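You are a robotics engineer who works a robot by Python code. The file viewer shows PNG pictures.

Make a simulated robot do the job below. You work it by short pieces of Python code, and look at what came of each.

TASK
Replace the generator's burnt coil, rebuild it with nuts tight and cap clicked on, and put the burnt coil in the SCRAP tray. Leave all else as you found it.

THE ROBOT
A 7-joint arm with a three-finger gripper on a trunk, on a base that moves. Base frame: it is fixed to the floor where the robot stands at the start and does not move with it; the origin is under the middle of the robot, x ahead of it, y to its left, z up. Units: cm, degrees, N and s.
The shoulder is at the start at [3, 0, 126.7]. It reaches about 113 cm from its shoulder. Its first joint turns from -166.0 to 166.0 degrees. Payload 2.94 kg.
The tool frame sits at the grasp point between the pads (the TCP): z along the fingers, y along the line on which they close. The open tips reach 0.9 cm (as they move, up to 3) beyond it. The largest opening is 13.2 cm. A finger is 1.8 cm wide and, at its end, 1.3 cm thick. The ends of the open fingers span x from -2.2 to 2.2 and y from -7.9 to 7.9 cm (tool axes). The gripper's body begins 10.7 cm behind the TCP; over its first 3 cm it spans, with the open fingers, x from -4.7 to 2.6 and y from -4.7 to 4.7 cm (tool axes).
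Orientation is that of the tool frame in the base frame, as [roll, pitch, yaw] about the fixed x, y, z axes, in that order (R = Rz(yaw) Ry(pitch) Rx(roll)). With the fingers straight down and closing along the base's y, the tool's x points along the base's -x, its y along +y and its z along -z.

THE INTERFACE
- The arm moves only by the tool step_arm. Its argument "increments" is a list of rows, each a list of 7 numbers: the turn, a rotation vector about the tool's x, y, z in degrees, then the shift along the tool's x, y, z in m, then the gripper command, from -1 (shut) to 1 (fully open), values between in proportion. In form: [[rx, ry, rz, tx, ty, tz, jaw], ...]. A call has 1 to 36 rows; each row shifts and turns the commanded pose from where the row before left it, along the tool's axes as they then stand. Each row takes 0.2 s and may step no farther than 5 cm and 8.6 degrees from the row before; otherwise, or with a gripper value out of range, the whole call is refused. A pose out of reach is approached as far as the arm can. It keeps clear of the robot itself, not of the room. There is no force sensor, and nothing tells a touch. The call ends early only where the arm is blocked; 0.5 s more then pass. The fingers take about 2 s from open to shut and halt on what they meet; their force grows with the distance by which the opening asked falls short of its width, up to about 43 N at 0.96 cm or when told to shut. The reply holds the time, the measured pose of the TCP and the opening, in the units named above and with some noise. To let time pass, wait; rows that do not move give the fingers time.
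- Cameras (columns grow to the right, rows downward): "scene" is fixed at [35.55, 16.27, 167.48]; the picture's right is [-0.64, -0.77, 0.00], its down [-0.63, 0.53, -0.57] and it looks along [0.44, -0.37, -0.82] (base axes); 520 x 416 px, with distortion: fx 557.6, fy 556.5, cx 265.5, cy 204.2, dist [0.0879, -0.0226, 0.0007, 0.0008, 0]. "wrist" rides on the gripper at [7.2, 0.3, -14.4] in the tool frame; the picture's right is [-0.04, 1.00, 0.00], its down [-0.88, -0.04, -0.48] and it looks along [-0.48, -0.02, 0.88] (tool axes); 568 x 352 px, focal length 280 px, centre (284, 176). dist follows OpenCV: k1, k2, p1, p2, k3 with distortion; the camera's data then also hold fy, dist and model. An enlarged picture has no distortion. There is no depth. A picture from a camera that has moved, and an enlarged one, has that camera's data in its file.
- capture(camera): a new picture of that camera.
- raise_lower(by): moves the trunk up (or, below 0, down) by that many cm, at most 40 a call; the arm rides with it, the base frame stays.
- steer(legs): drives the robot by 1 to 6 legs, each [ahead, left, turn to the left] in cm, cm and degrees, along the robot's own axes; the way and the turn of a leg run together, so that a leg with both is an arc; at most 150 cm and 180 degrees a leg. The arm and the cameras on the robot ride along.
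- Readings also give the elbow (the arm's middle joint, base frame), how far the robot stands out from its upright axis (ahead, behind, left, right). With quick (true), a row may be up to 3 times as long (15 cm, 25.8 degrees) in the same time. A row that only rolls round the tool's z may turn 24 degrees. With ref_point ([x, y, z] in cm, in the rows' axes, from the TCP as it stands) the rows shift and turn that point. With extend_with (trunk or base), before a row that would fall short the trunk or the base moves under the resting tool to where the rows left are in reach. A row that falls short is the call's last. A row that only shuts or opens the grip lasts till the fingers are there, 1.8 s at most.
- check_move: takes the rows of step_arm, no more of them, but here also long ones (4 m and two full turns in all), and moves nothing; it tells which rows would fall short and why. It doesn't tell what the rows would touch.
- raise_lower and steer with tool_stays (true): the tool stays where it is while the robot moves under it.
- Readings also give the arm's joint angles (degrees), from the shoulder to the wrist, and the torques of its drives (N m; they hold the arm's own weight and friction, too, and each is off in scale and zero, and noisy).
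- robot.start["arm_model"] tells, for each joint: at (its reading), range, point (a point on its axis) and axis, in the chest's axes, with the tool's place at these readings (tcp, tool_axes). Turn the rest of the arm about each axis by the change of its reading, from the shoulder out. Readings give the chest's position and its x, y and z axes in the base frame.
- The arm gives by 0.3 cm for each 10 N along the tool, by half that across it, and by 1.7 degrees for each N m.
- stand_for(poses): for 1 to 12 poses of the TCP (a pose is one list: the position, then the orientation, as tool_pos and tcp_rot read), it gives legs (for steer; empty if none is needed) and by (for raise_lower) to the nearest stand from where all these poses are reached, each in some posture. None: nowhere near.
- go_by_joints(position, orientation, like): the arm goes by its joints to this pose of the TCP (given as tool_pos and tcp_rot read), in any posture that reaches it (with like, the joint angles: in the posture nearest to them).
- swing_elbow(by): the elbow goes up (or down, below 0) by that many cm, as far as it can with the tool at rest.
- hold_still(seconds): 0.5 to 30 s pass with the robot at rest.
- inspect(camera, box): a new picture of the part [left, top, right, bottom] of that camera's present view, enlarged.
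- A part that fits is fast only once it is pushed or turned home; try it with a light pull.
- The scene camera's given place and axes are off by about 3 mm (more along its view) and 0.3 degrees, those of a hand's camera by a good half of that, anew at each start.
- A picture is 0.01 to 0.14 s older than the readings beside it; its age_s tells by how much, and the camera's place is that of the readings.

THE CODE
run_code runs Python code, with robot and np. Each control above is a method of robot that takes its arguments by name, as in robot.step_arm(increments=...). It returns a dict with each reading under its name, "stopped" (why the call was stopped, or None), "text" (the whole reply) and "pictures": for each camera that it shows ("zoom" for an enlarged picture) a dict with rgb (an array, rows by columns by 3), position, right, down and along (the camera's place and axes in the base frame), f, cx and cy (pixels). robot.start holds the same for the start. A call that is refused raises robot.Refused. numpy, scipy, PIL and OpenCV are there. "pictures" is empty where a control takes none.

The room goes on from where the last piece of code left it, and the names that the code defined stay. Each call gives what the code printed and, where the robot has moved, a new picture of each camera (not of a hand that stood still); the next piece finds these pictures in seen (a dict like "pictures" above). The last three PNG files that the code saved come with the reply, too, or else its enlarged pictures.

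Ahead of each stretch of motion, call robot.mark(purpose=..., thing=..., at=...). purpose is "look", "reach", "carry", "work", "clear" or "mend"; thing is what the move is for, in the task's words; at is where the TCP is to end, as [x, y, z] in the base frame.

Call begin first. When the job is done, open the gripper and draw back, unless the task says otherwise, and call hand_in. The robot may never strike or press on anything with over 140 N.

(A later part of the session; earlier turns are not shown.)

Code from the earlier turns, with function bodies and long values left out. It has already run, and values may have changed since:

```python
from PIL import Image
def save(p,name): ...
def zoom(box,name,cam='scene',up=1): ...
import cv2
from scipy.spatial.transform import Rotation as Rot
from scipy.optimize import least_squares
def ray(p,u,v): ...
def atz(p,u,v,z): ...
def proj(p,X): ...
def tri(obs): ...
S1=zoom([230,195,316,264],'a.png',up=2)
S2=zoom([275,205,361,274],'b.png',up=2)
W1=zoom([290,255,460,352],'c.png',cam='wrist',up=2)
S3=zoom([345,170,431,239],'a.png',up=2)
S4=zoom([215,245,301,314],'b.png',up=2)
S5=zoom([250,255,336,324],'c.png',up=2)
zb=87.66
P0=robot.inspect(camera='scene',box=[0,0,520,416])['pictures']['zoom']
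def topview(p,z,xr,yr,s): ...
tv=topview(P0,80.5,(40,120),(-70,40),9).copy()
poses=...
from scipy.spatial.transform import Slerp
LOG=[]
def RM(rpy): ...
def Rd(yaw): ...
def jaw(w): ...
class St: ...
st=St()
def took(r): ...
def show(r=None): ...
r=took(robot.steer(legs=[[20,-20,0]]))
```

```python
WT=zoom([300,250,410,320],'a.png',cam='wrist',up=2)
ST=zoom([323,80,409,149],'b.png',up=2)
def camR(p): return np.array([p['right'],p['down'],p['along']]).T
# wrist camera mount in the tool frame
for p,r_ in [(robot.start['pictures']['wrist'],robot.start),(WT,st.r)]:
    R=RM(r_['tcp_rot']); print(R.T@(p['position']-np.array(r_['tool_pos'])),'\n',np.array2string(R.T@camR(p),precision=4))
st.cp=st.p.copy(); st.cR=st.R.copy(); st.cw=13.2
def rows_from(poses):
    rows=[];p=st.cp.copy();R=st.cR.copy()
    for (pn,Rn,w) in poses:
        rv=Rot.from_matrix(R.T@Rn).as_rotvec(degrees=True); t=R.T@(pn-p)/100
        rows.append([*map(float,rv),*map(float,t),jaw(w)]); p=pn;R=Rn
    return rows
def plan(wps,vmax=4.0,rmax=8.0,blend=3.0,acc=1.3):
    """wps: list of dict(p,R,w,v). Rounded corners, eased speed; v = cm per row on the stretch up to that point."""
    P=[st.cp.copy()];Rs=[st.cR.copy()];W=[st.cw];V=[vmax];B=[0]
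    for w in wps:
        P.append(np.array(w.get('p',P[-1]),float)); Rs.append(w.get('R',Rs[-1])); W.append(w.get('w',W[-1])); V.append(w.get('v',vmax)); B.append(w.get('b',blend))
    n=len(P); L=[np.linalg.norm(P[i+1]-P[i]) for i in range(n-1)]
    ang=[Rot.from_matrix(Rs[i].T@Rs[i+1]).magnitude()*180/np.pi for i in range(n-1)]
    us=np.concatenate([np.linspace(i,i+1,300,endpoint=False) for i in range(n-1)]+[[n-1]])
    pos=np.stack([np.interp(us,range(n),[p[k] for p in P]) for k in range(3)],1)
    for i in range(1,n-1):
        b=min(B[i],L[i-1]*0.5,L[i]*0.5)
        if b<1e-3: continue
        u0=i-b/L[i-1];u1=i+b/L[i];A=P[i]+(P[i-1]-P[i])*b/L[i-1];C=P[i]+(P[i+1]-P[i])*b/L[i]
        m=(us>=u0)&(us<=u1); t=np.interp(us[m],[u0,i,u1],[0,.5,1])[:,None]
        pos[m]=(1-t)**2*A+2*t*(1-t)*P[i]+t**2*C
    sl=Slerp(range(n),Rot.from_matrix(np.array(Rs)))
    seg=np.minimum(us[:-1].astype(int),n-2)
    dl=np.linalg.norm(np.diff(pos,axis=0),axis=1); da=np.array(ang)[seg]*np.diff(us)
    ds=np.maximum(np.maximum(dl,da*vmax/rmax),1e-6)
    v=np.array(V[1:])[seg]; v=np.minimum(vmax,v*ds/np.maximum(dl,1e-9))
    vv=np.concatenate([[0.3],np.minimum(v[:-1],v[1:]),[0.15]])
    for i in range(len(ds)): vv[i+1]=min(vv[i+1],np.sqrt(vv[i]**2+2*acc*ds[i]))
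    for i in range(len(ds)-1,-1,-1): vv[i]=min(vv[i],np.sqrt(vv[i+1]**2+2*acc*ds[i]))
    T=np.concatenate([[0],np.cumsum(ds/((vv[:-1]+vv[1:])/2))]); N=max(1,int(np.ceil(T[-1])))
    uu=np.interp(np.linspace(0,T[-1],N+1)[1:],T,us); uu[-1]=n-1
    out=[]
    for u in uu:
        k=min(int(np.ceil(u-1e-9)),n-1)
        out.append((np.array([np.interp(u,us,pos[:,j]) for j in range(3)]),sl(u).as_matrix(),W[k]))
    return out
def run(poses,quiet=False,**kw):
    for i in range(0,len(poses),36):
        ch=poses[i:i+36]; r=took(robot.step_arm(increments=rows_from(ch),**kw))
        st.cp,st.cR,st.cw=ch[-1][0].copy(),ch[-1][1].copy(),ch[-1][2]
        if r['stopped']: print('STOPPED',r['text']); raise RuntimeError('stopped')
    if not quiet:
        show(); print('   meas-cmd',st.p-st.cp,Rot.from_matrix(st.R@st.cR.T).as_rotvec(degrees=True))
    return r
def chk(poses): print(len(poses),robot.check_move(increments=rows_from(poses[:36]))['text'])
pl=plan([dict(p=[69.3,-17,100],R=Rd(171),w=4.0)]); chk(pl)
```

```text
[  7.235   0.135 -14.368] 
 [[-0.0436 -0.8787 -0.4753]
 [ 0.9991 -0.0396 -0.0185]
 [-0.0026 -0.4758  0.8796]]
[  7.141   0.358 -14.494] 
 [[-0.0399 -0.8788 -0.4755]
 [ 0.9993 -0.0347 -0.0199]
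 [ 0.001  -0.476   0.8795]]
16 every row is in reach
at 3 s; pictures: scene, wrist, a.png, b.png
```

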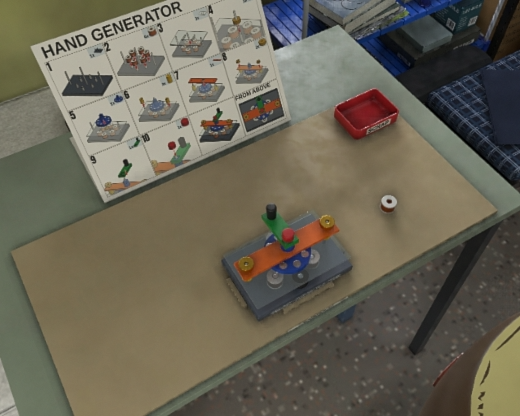

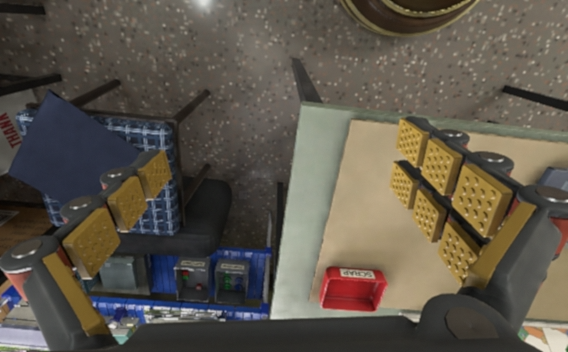

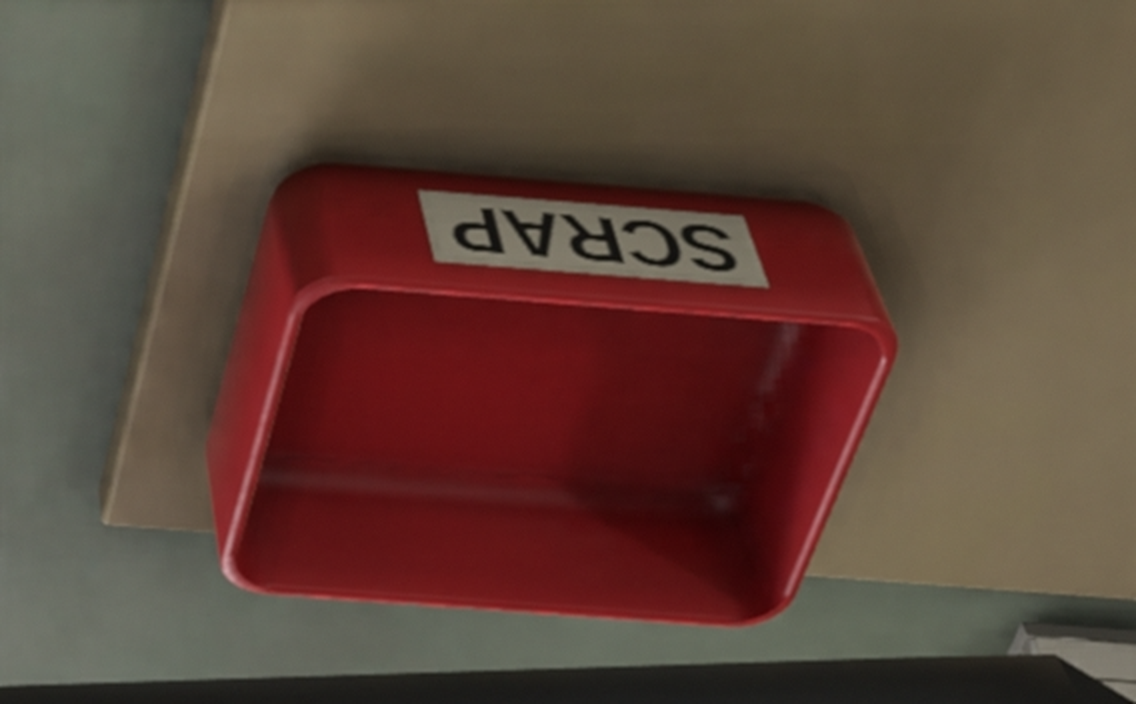

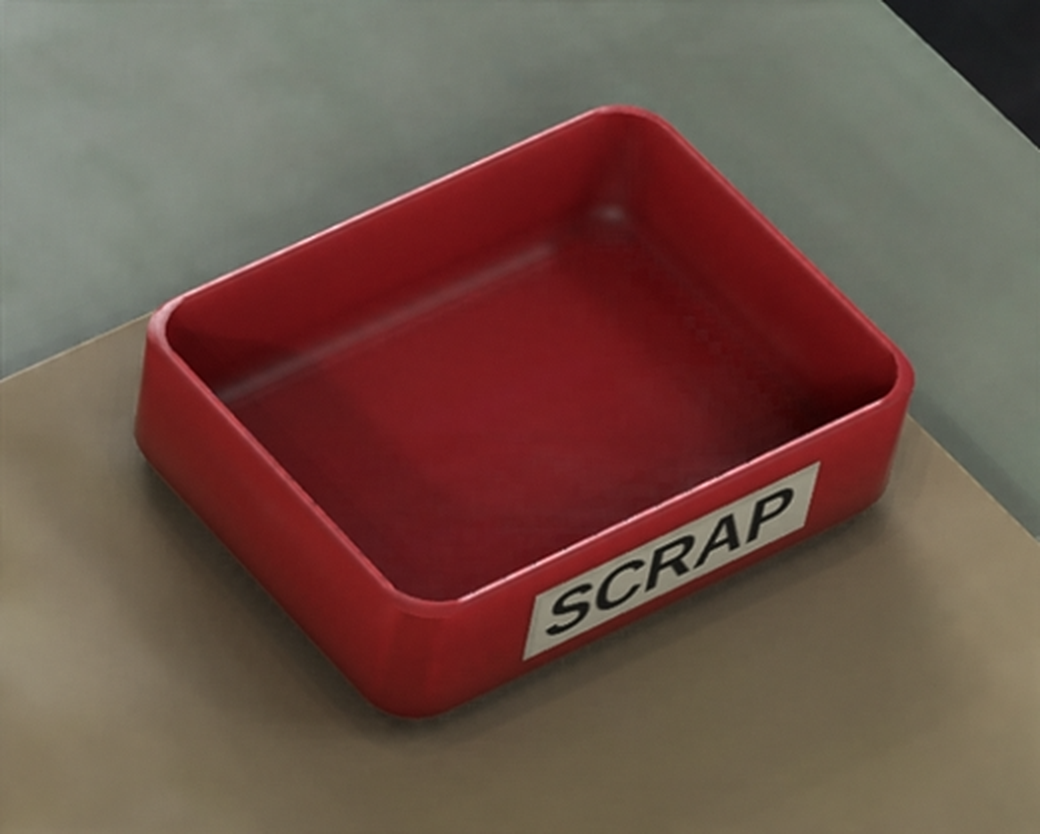

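```python
for a,b in [((820,462),(434,262)),((537,595),(769,288)),((524,660),(744,215)),((806,525),(418,191)),((625,106),(228,582)),((155,315),(783,610)),((912,375),(307,290)),((420,612),(890,330))]:
    print(tri([(ST,a[0]/2,a[1]/2),(WT,b[0]/2,b[1]/2)]))
MOUNT=[]
def mount_add(r,p):
    R=RM(r['tcp_rot']); MOUNT.append((R.T@(p['position']-np.array(r['tool_pos'])),R.T@camR(p)))
mount_add(robot.start,robot.start['pictures']['wrist']); mount_add(st.r,WT)
robot.mark(purpose='reach',thing='cap',at=[69.4,-17,94])
r=run(pl); print(r['pictures'].keys())
WA=zoom([190,60,380,200],'a.png',cam='wrist',up=2)
WB=zoom([130,40,450,260],'b.png',cam='wrist',up=2)
SA=zoom([220,130,370,270],'c.png',up=2)
mount_add(r,WA); print(MOUNT[-1])
```

```text
(array([ 80.557, -55.159,  83.496]), [0.076, 0.076])
(array([ 81.482, -49.216,  83.523]), [0.044, 0.044])
(array([ 81.448, -49.213,  81.912]), [0.024, 0.024])
(array([ 80.507, -55.171,  81.944]), [0.053, 0.053])
(array([ 88.48 , -58.639,  83.833]), [0.086, 0.086])
(array([ 89.709, -48.252,  84.122]), [0.138, 0.138])
(array([ 80.659, -57.455,  83.962]), [0.053, 0.053])
(array([ 82.227, -47.124,  83.911]), [0.015, 0.015])
t 6.8 pos [ 69.3  -16.93 100.11] rot [-179.7    0.1  171.3] w 4.04 stop None
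   q [ -3.8  11.5  32.8 107.3  -0.5  28.1  13.1] tau [  1.9  -19.39 -18.24  -9.01   0.16   0.82   0.23] chest [ 20.06 -20.05 126.69]
   meas-cmd [0.   0.07 0.11] [-0.312 -0.053  0.3  ]
dict_keys([])
(array([  7.085,   0.242, -14.494]), array([[-0.045, -0.879, -0.475],
       [ 0.999, -0.04 , -0.021],
       [-0.   , -0.476,  0.879]]))
at 7 s; pictures: scene, wrist, a.png, b.png, c.png
```

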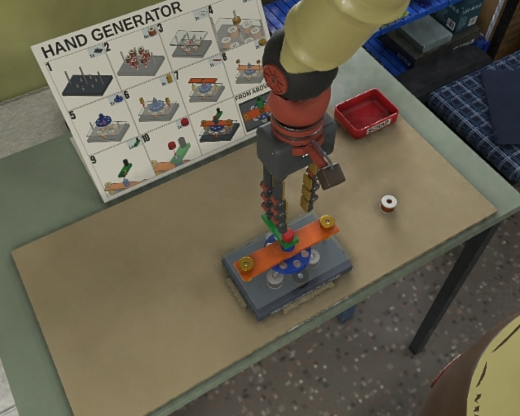

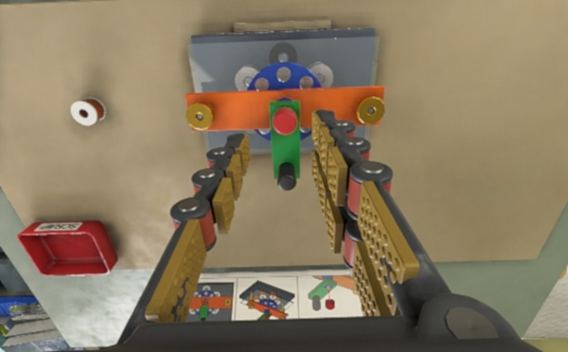

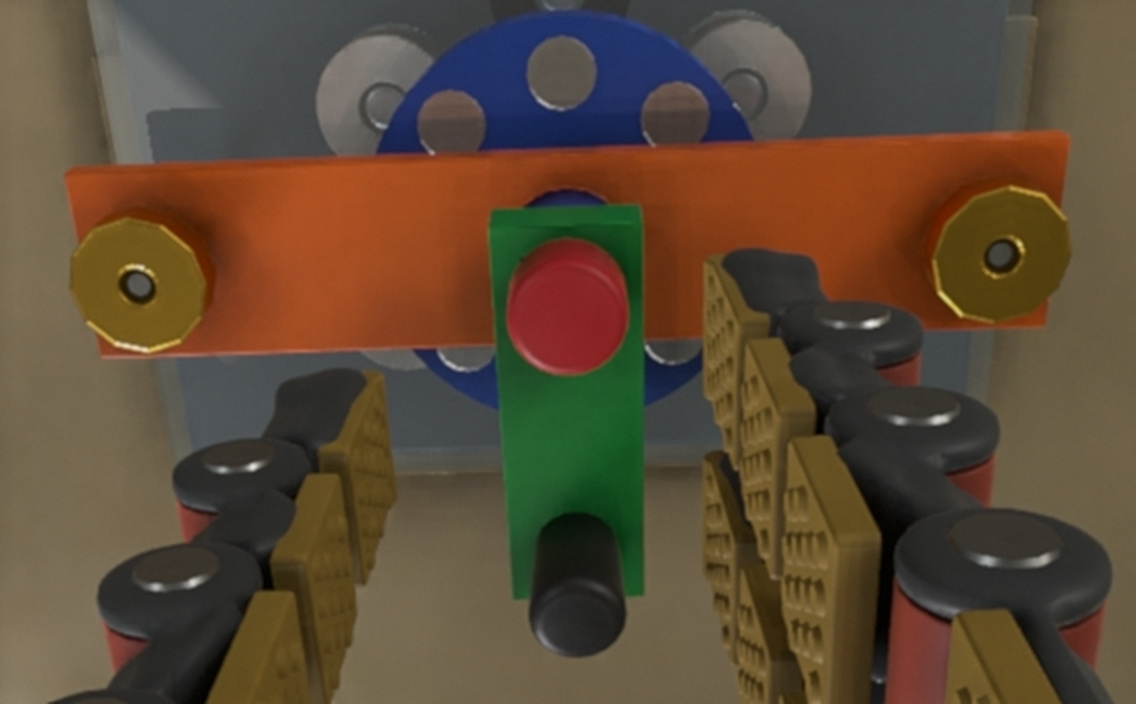

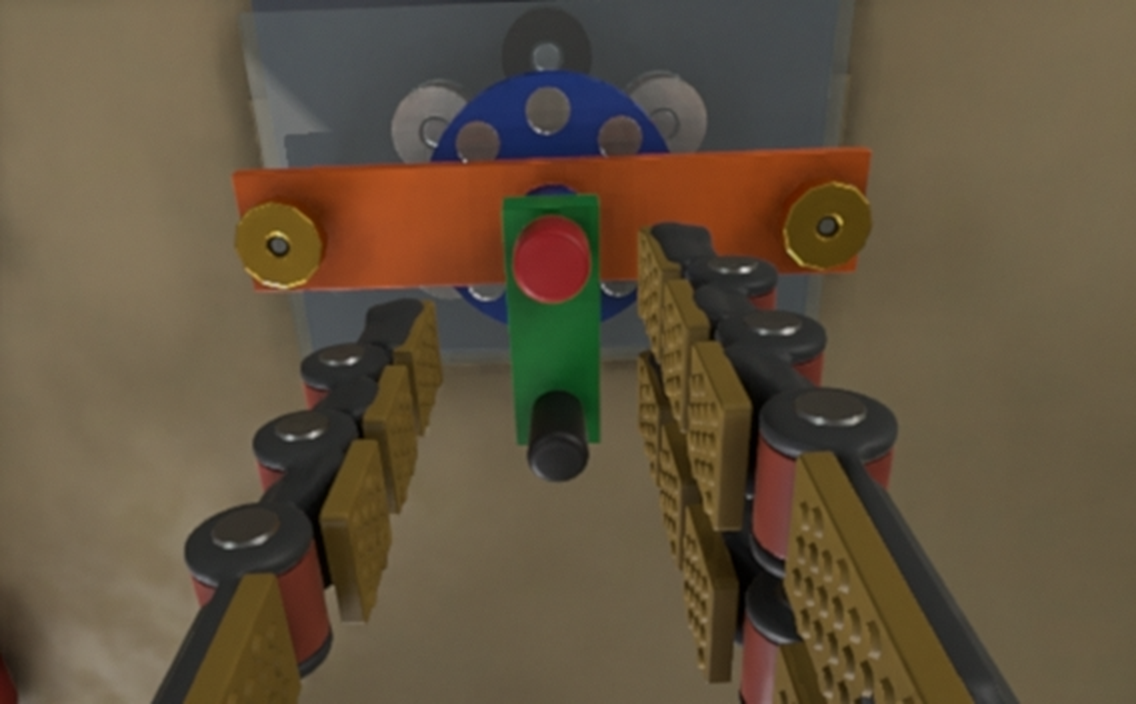

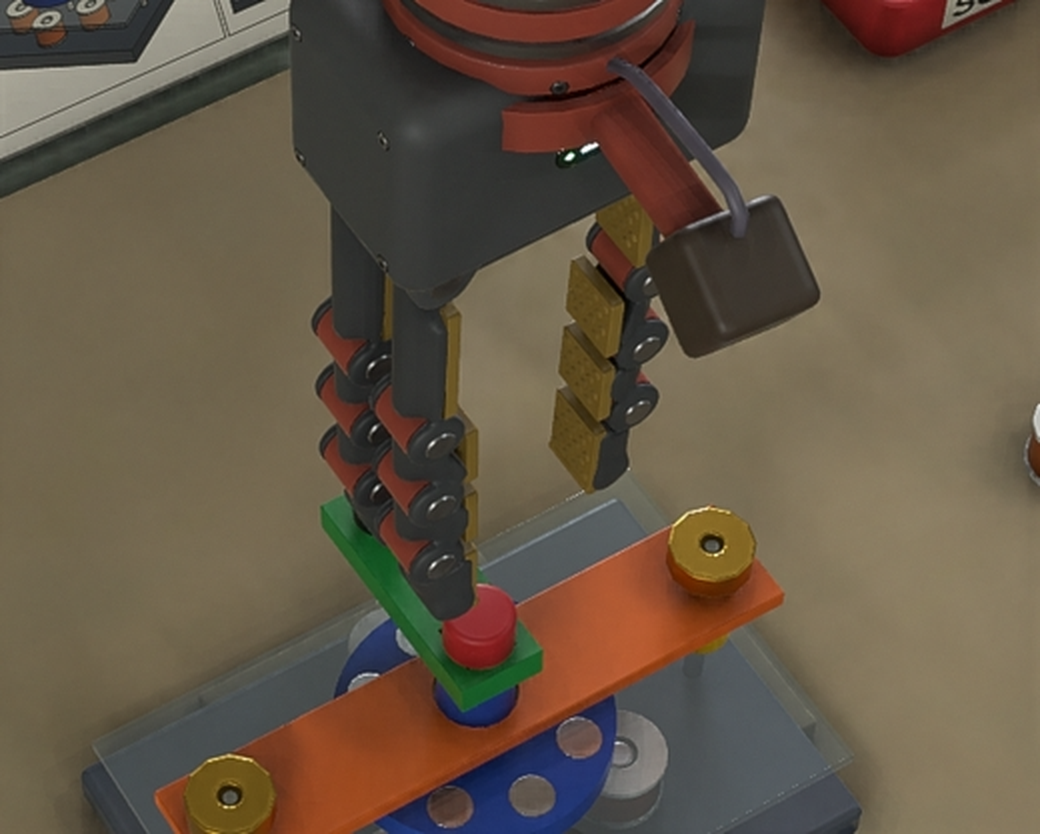

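```python
for n,a,b in [('nutR',(S2,632,196),(WA,138,285)),('nutL',(S4,376,224),(WA,1002,255)),('brRF',(S2,777,297),(WA,66,177)),('brRB',(S2,632,119),(WA,101,356)),('brLF',(S4,357,422),(WA,1069,140)),('brLB',(S4,224,219),(WA,1045,325)),
  ('cap',(S1,703,457),(WA,568,319)),('knob',(S1,499,140),(WA,577,617)),('crank FR',(S1,831,532),(WA,489,228)),('crank FL',(S1,667,617),(WA,643,224)),('crank BL',(S1,380,242),(WA,644,595)),('crank FL low',(S1,668,659),(WA,640,205)),('magnet',(S2,266,708),(WA,562,73)),('burnt',(S5,609,252),(WB,546,54))]:
    print(n,tri([(a[0],a[1]/2,a[2]/2),(b[0],b[1]/2,b[2]/2)]))
WF=zoom([225,100,345,190],'a.png',cam='wrist',up=2)
SF=zoom([250,165,336,234],'b.png',up=2)
WG=zoom([180,15,390,160],'c.png',cam='wrist',up=2)
```

```text
nutR (array([ 68.318, -24.976,  88.692]), [0.055, 0.055])
nutL (array([70.648, -9.194, 89.228]), [0.036, 0.036])
brRF (array([ 66.358, -26.105,  87.309]), [0.068, 0.068])
brRB (array([ 70.045, -26.898,  86.817]), [0.082, 0.082])
brLF (array([69.13 , -7.565, 87.916]), [0.068, 0.068])
brLB (array([72.622, -8.112, 87.923]), [0.053, 0.053])
cap (array([ 69.505, -17.011,  91.775]), [0.024, 0.024])
knob (array([ 74.664, -17.853,  92.689]), [0.029, 0.029])
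crank FR (array([ 68.084, -18.11 ,  90.478]), [0.01, 0.01])
crank FL (array([ 68.478, -15.512,  90.591]), [0.032, 0.032])
crank BL (array([ 75.887, -16.722,  89.991]), [0.083, 0.083])
crank FL low (array([ 68.399, -15.504,  89.6  ]), [0.026, 0.026])
magnet (array([ 66.458, -16.518,  86.413]), [0.008, 0.008])
burnt (array([ 65.152, -16.299,  84.282]), [0.059, 0.059])
at 7 s; pictures: a.png, b.png, c.png
```

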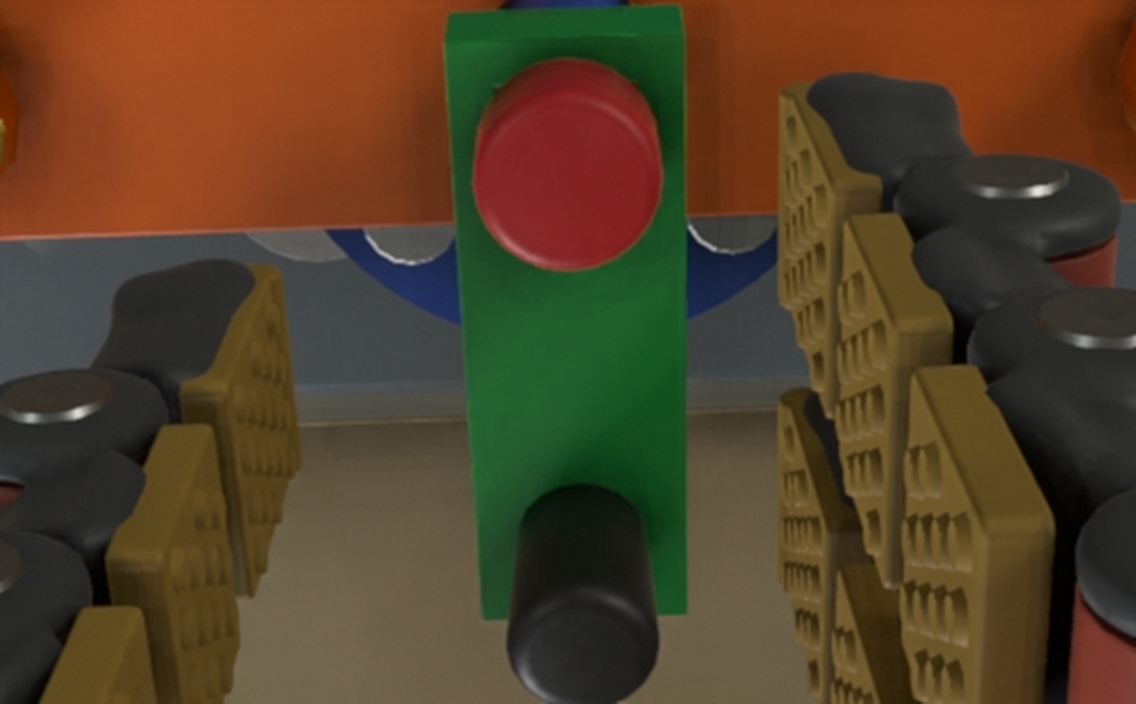

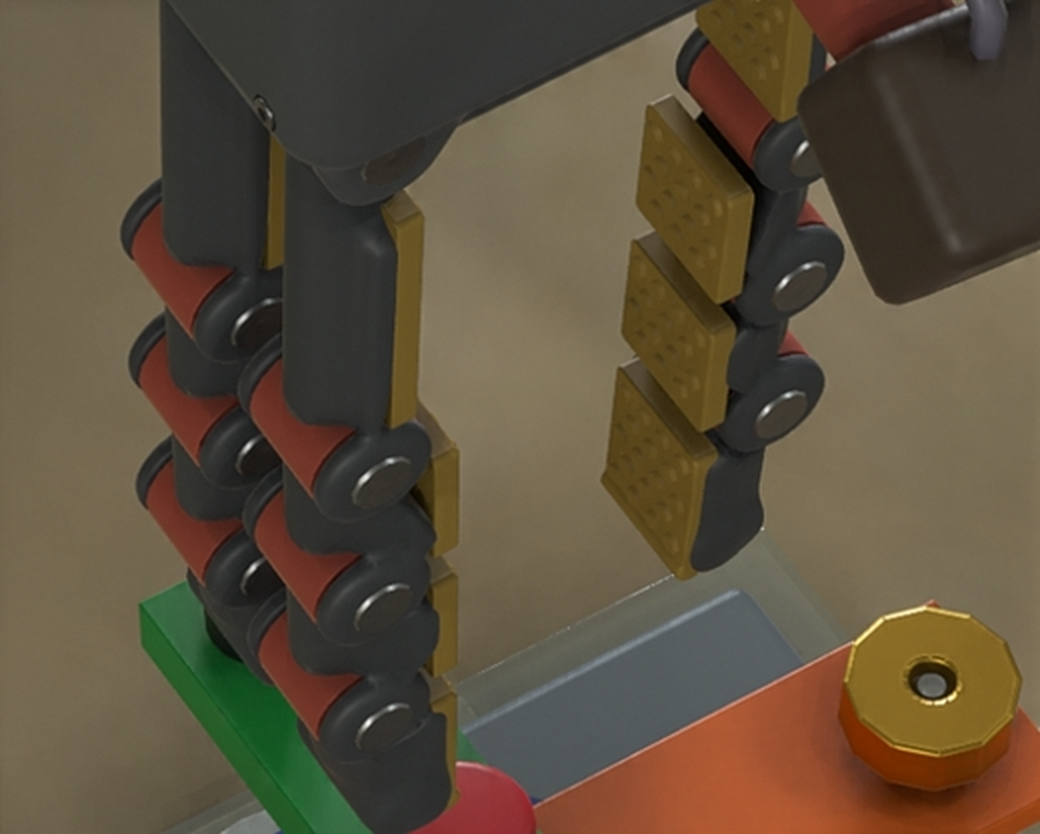

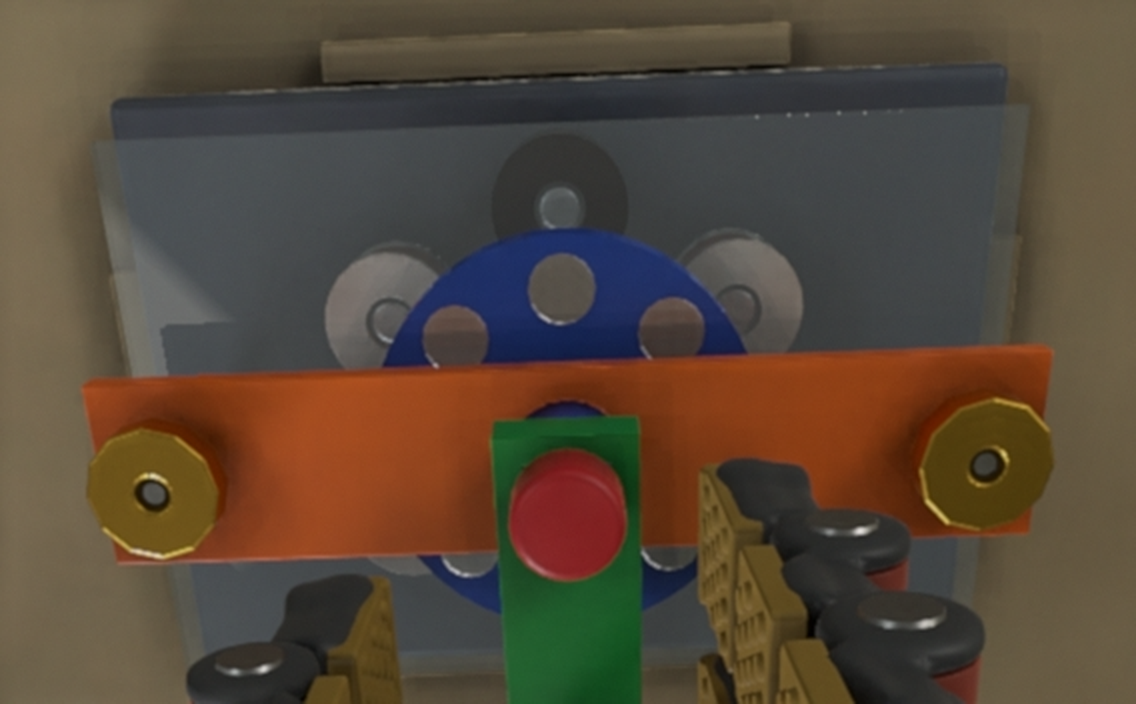

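```python
M_t=np.mean([m[0] for m in MOUNT],0); M_R=Rot.from_matrix(np.array([m[1] for m in MOUNT])).mean().as_matrix(); print(M_t,M_R)
def intool(p):
    q=dict(p); q['position']=M_t; q['right'],q['down'],q['along']=M_R.T; return q
q=intool(WF)
for n,u,v in [('th near',282,270),('th far',302,465),('A near',779,92),('A far',779,300),('B near',778,398),('B far',778,582)]:
    print(n,[atz(q,u/2,v/2,z) for z in (2.6,2.8,3.0)])
print('thumb tip near',tri([(SF,680/2,578/2),(WF,282/2,270/2)]),'far',tri([(SF,601/2,481/2),(WF,302/2,465/2)]))
Rt=camR(WF)@M_R.T; pt=WF['position']-Rt@M_t; print(pt,Rot.from_matrix(Rt).as_euler('xyz',degrees=True))
for X in [tri([(SF,680/2,578/2),(WF,282/2,270/2)])[0],tri([(SF,601/2,481/2),(WF,302/2,465/2)])[0]]: print(Rt.T@(X-pt))
for z in [87.4,87.7,88.0]:
    C=[atz(WA,u/2,v/2,z) for u,v in [(66,177),(101,356),(1069,140),(1045,325)]]
    print(z,C,np.linalg.norm(C[0]-C[2]),np.linalg.norm(C[1]-C[3]),np.linalg.norm(C[0]-C[1]),np.linalg.norm(C[2]-C[3]))
    C=[atz(p,u/2,v/2,z) for p,u,v in [(S2,777,297),(S2,632,119),(S4,357,422),(S4,224,219)]]
    print('   ',C,np.linalg.norm(C[0]-C[2]),np.linalg.norm(C[1]-C[3]))
```

```text
[  7.154   0.245 -14.452] [[-0.043 -0.879 -0.475]
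 [ 0.999 -0.038 -0.02 ]
 [-0.001 -0.476  0.88 ]]
th near [array([ 1.06 , -2.291,  2.6  ]), array([ 0.988, -2.321,  2.8  ]), array([ 0.917, -2.351,  3.   ])]
th far [array([-0.705, -2.302,  2.6  ]), array([-0.797, -2.332,  2.8  ]), array([-0.889, -2.361,  3.   ])]
A near [array([2.364, 1.778, 2.6  ]), array([2.308, 1.796, 2.8  ]), array([2.251, 1.814, 3.   ])]
A far [array([0.623, 1.786, 2.6  ]), array([0.546, 1.805, 2.8  ]), array([0.47 , 1.823, 3.   ])]
B near [array([-0.256,  1.782,  2.6  ]), array([-0.343,  1.8  ,  2.8  ]), array([-0.43 ,  1.818,  3.   ])]
B far [array([-2.022,  1.79 ,  2.6  ]), array([-2.13 ,  1.808,  2.8  ]), array([-2.238,  1.827,  3.   ])]
thumb tip near (array([ 68.136, -19.226,  96.929]), [0.043, 0.043]) far (array([ 69.967, -19.532,  96.823]), [0.061, 0.061])
[ 69.363 -16.962 100.153] [-179.68     0.1    171.186]
[ 0.872 -2.407  3.236]
[-0.985 -2.429  3.345]
87.4 [array([ 66.313, -26.133,  87.4  ]), array([ 69.836, -26.726,  87.4  ]), array([69.331, -7.387, 87.4  ]), array([72.881, -7.954, 87.4  ])] 18.987303217436235 19.017619607938684 3.5716839450311415 3.5952374564299676
    [array([ 66.349, -25.99 ,  87.4  ]), array([ 69.841, -26.516,  87.4  ]), array([69.277, -7.731, 87.4  ]), array([72.808, -8.272, 87.4  ])] 18.493015888963978 18.483741700950706
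87.7 [array([ 66.269, -26.016,  87.7  ]), array([ 69.753, -26.603,  87.7  ]), array([69.254, -7.477, 87.7  ]), array([72.765, -8.038, 87.7  ])] 18.777807411432896 18.80778930700519 3.5322758838502355 3.555569518330341
    [array([ 66.234, -25.832,  87.7  ]), array([ 69.713, -26.356,  87.7  ]), array([69.151, -7.641, 87.7  ]), array([72.668, -8.18 , 87.7  ])] 18.42373635891041 18.414496914358743
88.0 [array([ 66.225, -25.899,  88.   ]), array([ 69.67 , -26.479,  88.   ]), array([69.176, -7.567, 88.   ]), array([72.648, -8.121, 88.   ])] 18.56831160542955 18.597959006071704 3.492867822669302 3.515901580230714
    [array([ 66.118, -25.674,  88.   ]), array([ 69.584, -26.196,  88.   ]), array([69.024, -7.551, 88.   ]), array([72.528, -8.088, 88.   ])] 18.35445682885685 18.34525212776677
at 7 s; pictures: none, as the robot has not moved
```

```python
# corrections: true camera = reported camera moved by (t, rotvec) in its own axes
CAL=dict(w=np.zeros(6),s=np.zeros(6))
def isw(p): return p['position'][2]<150
def corr(p,c=None):
    c=(c or CAL)['w' if isw(p) else 's']; R=camR(p); U,_,Vt=np.linalg.svd(R); R=U@Vt
    q={k:p[k] for k in ('f','cx','cy')}; q['rgb']=p.get('rgb'); q['position']=np.array(p['position'])+R@c[:3]
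    q['right'],q['down'],q['along']=(R@Rot.from_rotvec(c[3:],degrees=True).as_matrix()).T; return q
def toolof(p):
    R=camR(p); U,_,Vt=np.linalg.svd(R); Rt=U@Vt@M_R.T; return np.array(p['position'])-Rt@M_t,Rt
M_t=np.array([7.18,0.27,-14.43])
OBS=[]
def ob(name,*l):
    for p,u,v in l: OBS.append((name,p,u/2,v/2))
ob('plRF',(S2,917,626),(W1,737,247),(WG,95,142)); ob('plLF',(S4,513,768),(WG,1029,104))
ob('brRF',(S2,777,297),(W1,728,453),(WA,66,177)); ob('spare',(S3,537,378),(W1,164,325))
ob('l1',(ST,820,462),(WT,434,262));ob('l2',(ST,537,595),(WT,769,288));ob('l3',(ST,524,660),(WT,744,215));ob('l4',(ST,806,525),(WT,418,191))
ob('nutR',(S2,632,196),(WA,138,285));ob('nutL',(S4,376,224),(WA,1002,255));ob('brRB',(S2,632,119),(WA,101,356));ob('brLF',(S4,357,422),(WA,1069,140));ob('brLB',(S4,224,219),(WA,1045,325))
ob('cap',(S1,703,457),(WA,568,319));ob('crFR',(S1,831,532),(WA,489,228));ob('crFL',(S1,667,617),(WA,643,224));ob('crBL',(S1,380,242),(WA,644,595));ob('crFLlow',(S1,668,659),(WA,640,205));ob('mag',(S2,266,708),(WA,562,73));ob('knob',(S1,499,140),(WA,577,617))
SAMEZ=[['brRF','brRB','brLF','brLB'],['nutR','nutL'],['crFR','crFL','crBL'],['plRF','plLF'],['l1','l2'],['l3','l4']]
SAMEXY=[]
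FING=[(WF,[(282,270,.9,-1),(302,465,-.9,-1),(779,92,2.23,1),(779,300,.44,1),(778,398,-.44,1),(778,582,-2.23,1)],4.04,2.97,[(SF,680,578,.9,-1),(SF,601,481,-.9,-1)])]
def bundle(verbose=True):
    names=sorted({o[0] for o in OBS}); X0=[tri([(corr(o[1]),o[2],o[3]) for o in OBS if o[0]==n])[0] for n in names]
    nf=len(FING)
    def res(x,det=False):
        c=dict(w=x[:6],s=x[6:12]); F=x[12:12+2*nf].reshape(-1,2); P=dict(zip(names,x[12+2*nf:].reshape(-1,3))); r=[x[:3]/.2,x[3:6]/.2,x[6:9]/.35,x[9:12]/.3]; d=[]
        cache={}
        def cp(p):
            if id(p) not in cache: cache[id(p)]=corr(p,c)
            return cache[id(p)]
        for n,p,u,v in OBS:
            q=cp(p); e=(proj(q,P[n])-[u,v])*np.linalg.norm(P[n]-q['position'])/p['f']; r.append(e/.025); d.append((n,e))
        for g in SAMEZ:
            z=np.array([P[n][2] for n in g]); r.append((z-z.mean())/.015)
        for g in SAMEXY:
            z=np.array([P[n][:2] for n in g]); r.append((z-z.mean(0)).ravel()/.015)
        for (p,l,w,zt,ls),f in zip(FING,F):
            pt,Rt=toolof(p); r.append([f[0]/.06,f[1]/.06])
            for pp,u,v,x_,s in [(p,*a) for a in l]+ls:
                X=pt+Rt@[x_,s*(w/2+.03+f[0]),zt+f[1]]; q=cp(pp); e=(proj(q,X)-[u/2,v/2])*np.linalg.norm(X-q['position'])/pp['f']; r.append(e/.04); d.append(('fing',e))
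        return (c,P,F,d) if det else np.concatenate(r)
    s=least_squares(res,np.concatenate([CAL['w'],CAL['s'],np.zeros(2*nf),np.ravel(X0)]),loss='soft_l1',f_scale=2)
    c,P,F,d=res(s.x,True); CAL.update(c)
    if verbose:
        print(c,F,'cost',s.cost); print('big',[(n,e) for n,e in d if np.abs(e).max()>.04])
    return P
PT=bundle()
for n,X in PT.items(): print(n,X)
```

```text
{'w': array([ 0.089, -0.049,  0.099, -0.27 ,  0.447,  0.164]), 's': array([-0.37 ,  0.223, -0.293,  0.205,  0.053,  0.15 ])} [[ 0.02  -0.007]] cost 29.277226397445716
big [('brRF', array([-0.   , -0.043])), ('brLF', array([-0.042, -0.005])), ('crBL', array([ 0.042, -0.063])), ('crBL', array([ 0.091, -0.014])), ('knob', array([0.002, 0.041]))]
brLB [72.813 -7.865 88.014]
brLF [69.322 -7.316 88.012]
brRB [ 69.826 -26.106  88.007]
brRF [ 66.365 -25.544  88.   ]
cap [ 69.585 -16.723  92.071]
crBL [ 75.737 -16.332  90.709]
crFL [ 68.63  -15.263  90.719]
crFLlow [ 68.514 -15.228  89.865]
crFR [ 68.198 -17.822  90.718]
knob [ 74.739 -17.58   92.929]
l1 [ 80.515 -54.82   83.931]
l2 [ 81.476 -48.896  83.936]
l3 [ 81.425 -48.883  82.364]
l4 [ 80.475 -54.827  82.371]
mag [ 66.594 -16.219  86.708]
nutL [70.804 -8.953 89.391]
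nutR [ 68.285 -24.436  89.391]
plLF [65.281 -6.652 84.921]
plRF [ 62.363 -24.788  84.924]
spare [ 66.715 -39.497  83.242]
at 7 s; pictures: none, as the robot has not moved
```

```python
SAMEZ[2]=['crFR','crFL']; PT=bundle(); 
for n in ['cap','nutL','nutR','crFR','crFL','crBL','brLF','plLF','spare']: print(n,PT[n])
def rpy(R): return Rot.from_matrix(R).as_euler('xyz',degrees=True)
def now(add=True):
    p=robot.capture(camera='wrist')['pictures']['wrist']
    if add: mount_add(st.r,p)
    st.tp,st.tR=toolof(p); st.pic=p
    print('   tool',st.tp,'err',st.tp-st.cp,'rot err',Rot.from_matrix(st.tR@st.cR.T).as_rotvec(degrees=True))
    return st.tp,st.tR
def sync(): st.cp,st.cR=st.tp.copy(),st.tR.copy()
now(False); sync()
d=PT['nutL']-PT['nutR']; YAW=np.degrees(np.arctan2(d[1],d[0]))-90; print('yaw',YAW,(PT['nutL']+PT['nutR'])/2)
robot.mark(purpose='reach',thing='cap',at=[69.56,-16.7,94.0])
run(plan([dict(p=[69.56,-16.7,96.5],R=Rd(171),w=3.4,v=2.5),dict(p=[69.56,-16.7,94.15],v=1.5)])); now()
WC=zoom([225,100,345,190],'a.png',cam='wrist',up=2)
SC=zoom([245,195,331,264],'b.png',up=2)
WC2=zoom([130,60,450,260],'c.png',cam='wrist',up=2)
```

```text
{'w': array([ 0.102, -0.045,  0.141, -0.234,  0.405,  0.166]), 's': array([-0.308,  0.038, -0.372,  0.08 ,  0.004,  0.101])} [[ 0.016 -0.005]] cost 19.3159438894903
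big [('brLF', array([-0.044, -0.006])), ('knob', array([0.002, 0.046]))]
cap [ 69.597 -16.727  92.032]
nutL [70.821 -8.953 89.325]
nutR [ 68.301 -24.453  89.326]
crFR [ 68.171 -17.799  90.792]
crFL [ 68.604 -15.246  90.792]
crBL [ 75.987 -16.449  90.194]
brLF [69.339 -7.314 87.936]
plLF [65.288 -6.65  84.848]
spare [ 66.738 -39.52   83.16 ]
   tool [ 69.386 -16.99  100.174] err [0.086 0.01  0.174] rot err [-0.331 -0.05   0.185]
yaw -9.233294440515081 [ 69.561 -16.703  89.325]
t 8.1 pos [ 69.33 -16.5   94.09] rot [179.9   0.2 170.8] w 3.43 stop None
   q [ -4.1  17.2  36.1 104.8   0.3  21.5  13.1] tau [  2.02 -22.3  -17.84  -7.44   0.28   0.69   0.07] chest [ 20.1  -20.04 126.69]
   meas-cmd [-0.23  0.2  -0.06] [ 0.067 -0.213 -0.2  ]
   tool [ 69.405 -16.674  94.199] err [-0.155  0.026  0.049] rot err [ 0.089 -0.25  -0.296]
at 8 s; pictures: scene, wrist, a.png, b.png, c.png
```

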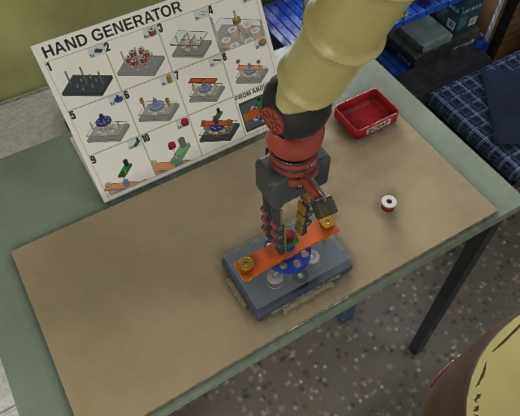

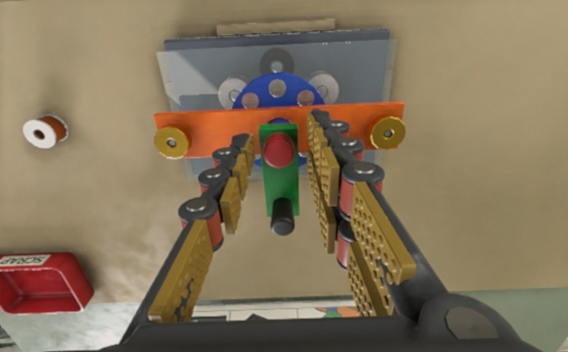

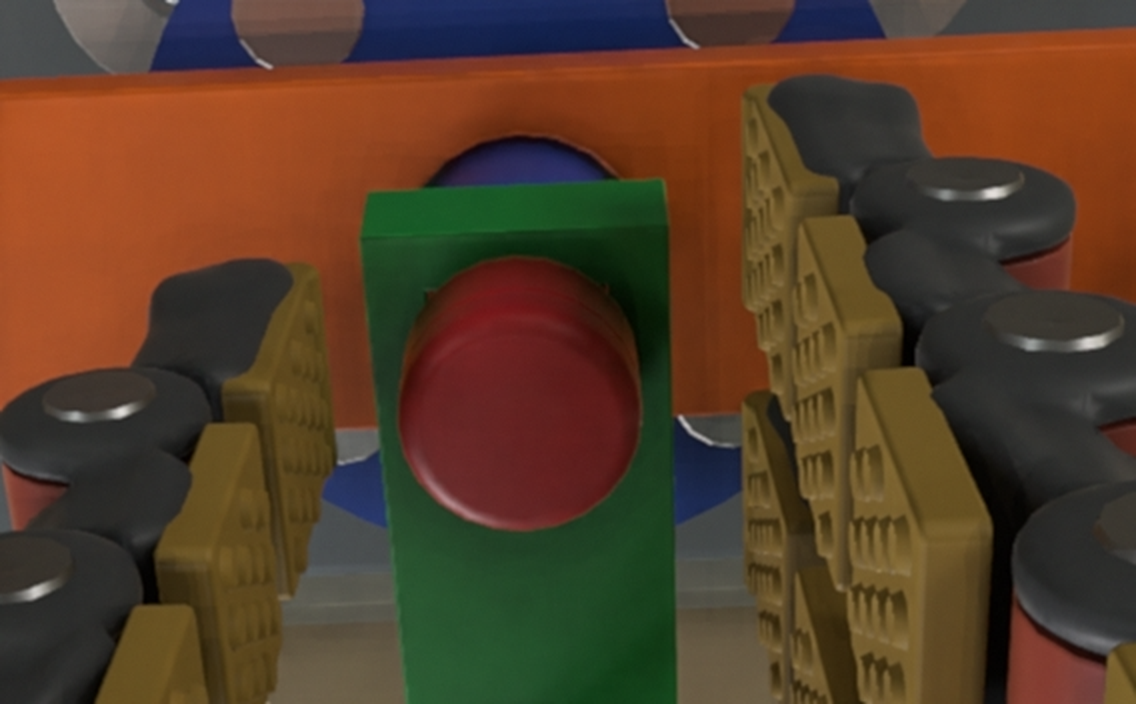

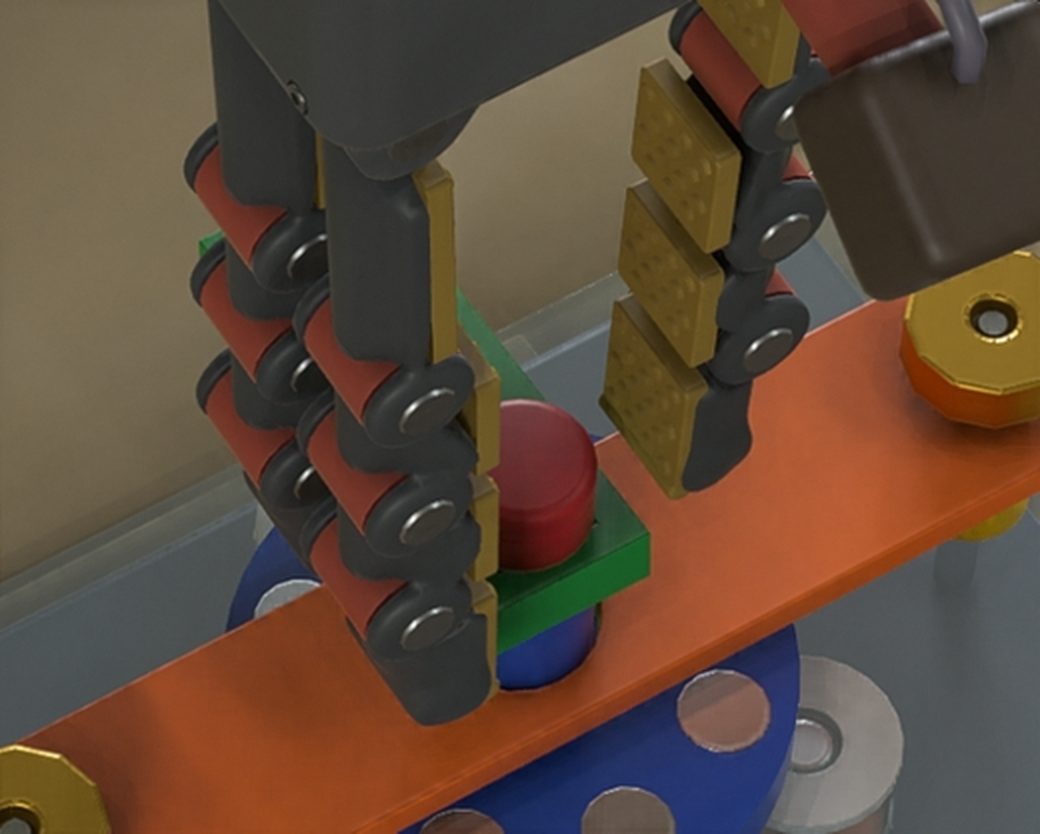

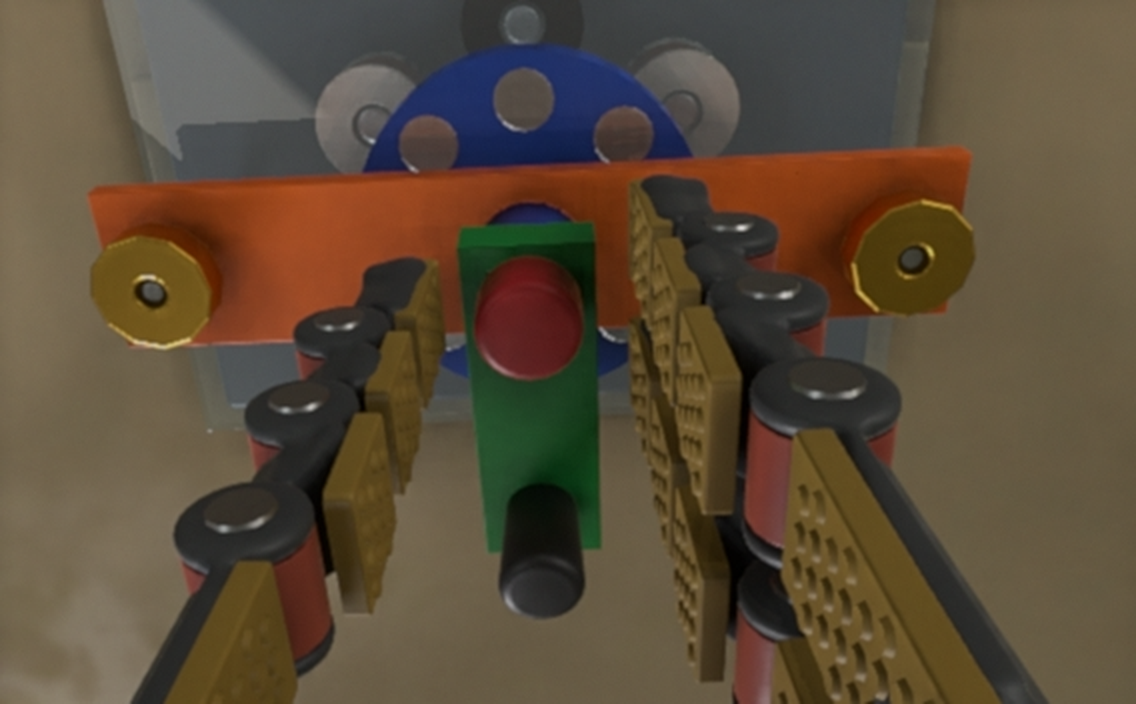

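```python
new=[('nutR',WC2,151,290),('nutL',WC2,914,258),('brRF',WC2,90,196),('brLF',WC2,971,157),('brLB',WC2,946,312),('crFR',WC,361,239),('crFL',WC,669,226),('crFLlow',WC,663,180),('crBL',WC2,601,546),('mag',WC2,524,100),('cap',WC,521,425)]
for n,p,u,v in new:
    q=corr(p); e=proj(q,PT[n])*2-[u,v]; print(n,e,e/2*np.linalg.norm(PT[n]-q['position'])/p['f'])
for n,p,u,v in new: ob(n,(p,u,v))
FING.append((WC,[(318,267,.9,-1),(337,464,-.9,-1),(742,92,2.23,1),(743,302,.44,1),(742,400,-.44,1),(744,584,-2.23,1)],3.43,2.99,[(SC,673,498,.9,-1),(SC,599,402,-.9,-1)]))
PT=bundle()
for n in ['cap','nutL','nutR','crFR','crFL','crBL','brLF','plLF','spare']: print(n,PT[n])
for m in MOUNT: print(m[0],Rot.from_matrix(m[1]@M_R.T).as_rotvec(degrees=True))
```

```text
nutR [6.207 0.484] [0.139 0.011]
nutL [ 2.865 -1.267] [ 0.064 -0.028]
brRF [ 4.313 -3.292] [ 0.102 -0.078]
brLF [ 0.901 -4.517] [ 0.021 -0.106]
brLB [ 0.949 -3.398] [ 0.023 -0.084]
crFR [12.666 -7.317] [ 0.109 -0.063]
crFL [11.085 -6.025] [ 0.095 -0.052]
crFLlow [10.51  -5.645] [ 0.094 -0.051]
crBL [ 3.504 -2.778] [ 0.081 -0.064]
mag [ 4.374 -2.156] [ 0.099 -0.049]
cap [11.894 -5.86 ] [ 0.098 -0.048]
{'w': array([ 0.258, -0.18 ,  0.299, -0.596, -0.029, -0.102]), 's': array([-0.381,  0.301,  0.047,  0.272,  0.075, -0.014])} [[ 0.007 -0.019]
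 [ 0.006 -0.006]] cost 41.09915677133459
big [('brRF', array([-0.007,  0.045])), ('spare', array([ 0.006, -0.073])), ('brLF', array([-0.057, -0.017])), ('knob', array([0.017, 0.041])), ('knob', array([0.001, 0.051])), ('nutR', array([0.052, 0.035])), ('fing', array([-0.018,  0.054]))]
cap [ 69.625 -16.794  92.043]
nutL [70.853 -9.084 89.267]
nutR [ 68.375 -24.554  89.27 ]
crFR [ 68.229 -17.88   90.782]
crFL [ 68.649 -15.336  90.782]
crBL [ 76.003 -16.528  90.208]
brLF [69.412 -7.454 87.87 ]
plLF [65.384 -6.828 84.735]
spare [ 66.898 -39.65   83.172]
[  7.235   0.135 -14.368] [-0.115  0.002  0.047]
[  7.141   0.358 -14.494] [ 0.095 -0.003 -0.162]
[  7.085   0.242 -14.494] [0.02  0.    0.114]
[  7.086   0.116 -14.535] [-0.027 -0.033  0.096]
at 8 s; pictures: none, as the robot has not moved
```

```python
for i in range(2):
    took(robot.hold_still(seconds=0.5)); show(); now()
    Z=robot.inspect(camera='wrist',box=[225,100,345,190])['pictures']['zoom']
    g=lambda p: cv2.cvtColor(np.asarray(p['rgb']).astype(np.uint8),cv2.COLOR_RGB2GRAY).astype(np.float32)[0:300,180:345]
    print(cv2.phaseCorrelate(g(WC),g(Z)), np.array2string(np.array(Z['along']),precision=6), Z['position'], st.r['chest axes'], st.r['robot x, y, heading'],st.r['elbow'])
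```

```text
t 8.6 pos [ 69.28 -16.4   94.13] rot [179.9   0.2 170.8] w 3.43 stop None
   q [ -4.2  17.2  36.2 104.8   0.3  21.4  13.2] tau [  1.46 -21.54 -18.14  -7.6    0.1    0.67   0.09] chest [ 20.09 -20.05 126.68]
   tool [ 69.238 -16.515  94.091] err [-0.322  0.185 -0.059] rot err [ 0.017 -0.175 -0.236]
((-1.6927905735672937, 4.215575196021746), 1.0296208708021375) [ 0.4688 -0.0956 -0.8781] [ 62.15 -15.1  108.5 ] [[1.0, 0.0001, -0.0044], [-0.0001, 1.0, -0.0012], [0.0044, 0.0012, 1.0]] [19.43, -19.91, 0.2] [49.51, -17.68, 157.8]
t 9.1 pos [ 69.28 -16.4   94.14] rot [179.9   0.2 170.6] w 3.43 stop None
   q [ -4.2  17.2  36.2 104.8   0.3  21.4  13.2] tau [  1.95 -22.64 -18.41  -7.6    0.18   0.67   0.15] chest [ 20.09 -20.05 126.69]
   tool [ 69.237 -16.523  94.091] err [-0.323  0.177 -0.059] rot err [ 0.028 -0.174 -0.242]
((-1.7104834757636667, 4.367270343937804), 1.0168799717514603) [ 0.4688 -0.0955 -0.8781] [ 62.15 -15.11 108.5 ] [[1.0, 0.0001, -0.0044], [-0.0001, 1.0, -0.0012], [0.0044, 0.0012, 1.0]] [19.43, -19.91, 0.2] [49.51, -17.68, 157.8]
at 9 s; pictures: scene, wrist, 050_zoom.png, 053_zoom.png
```

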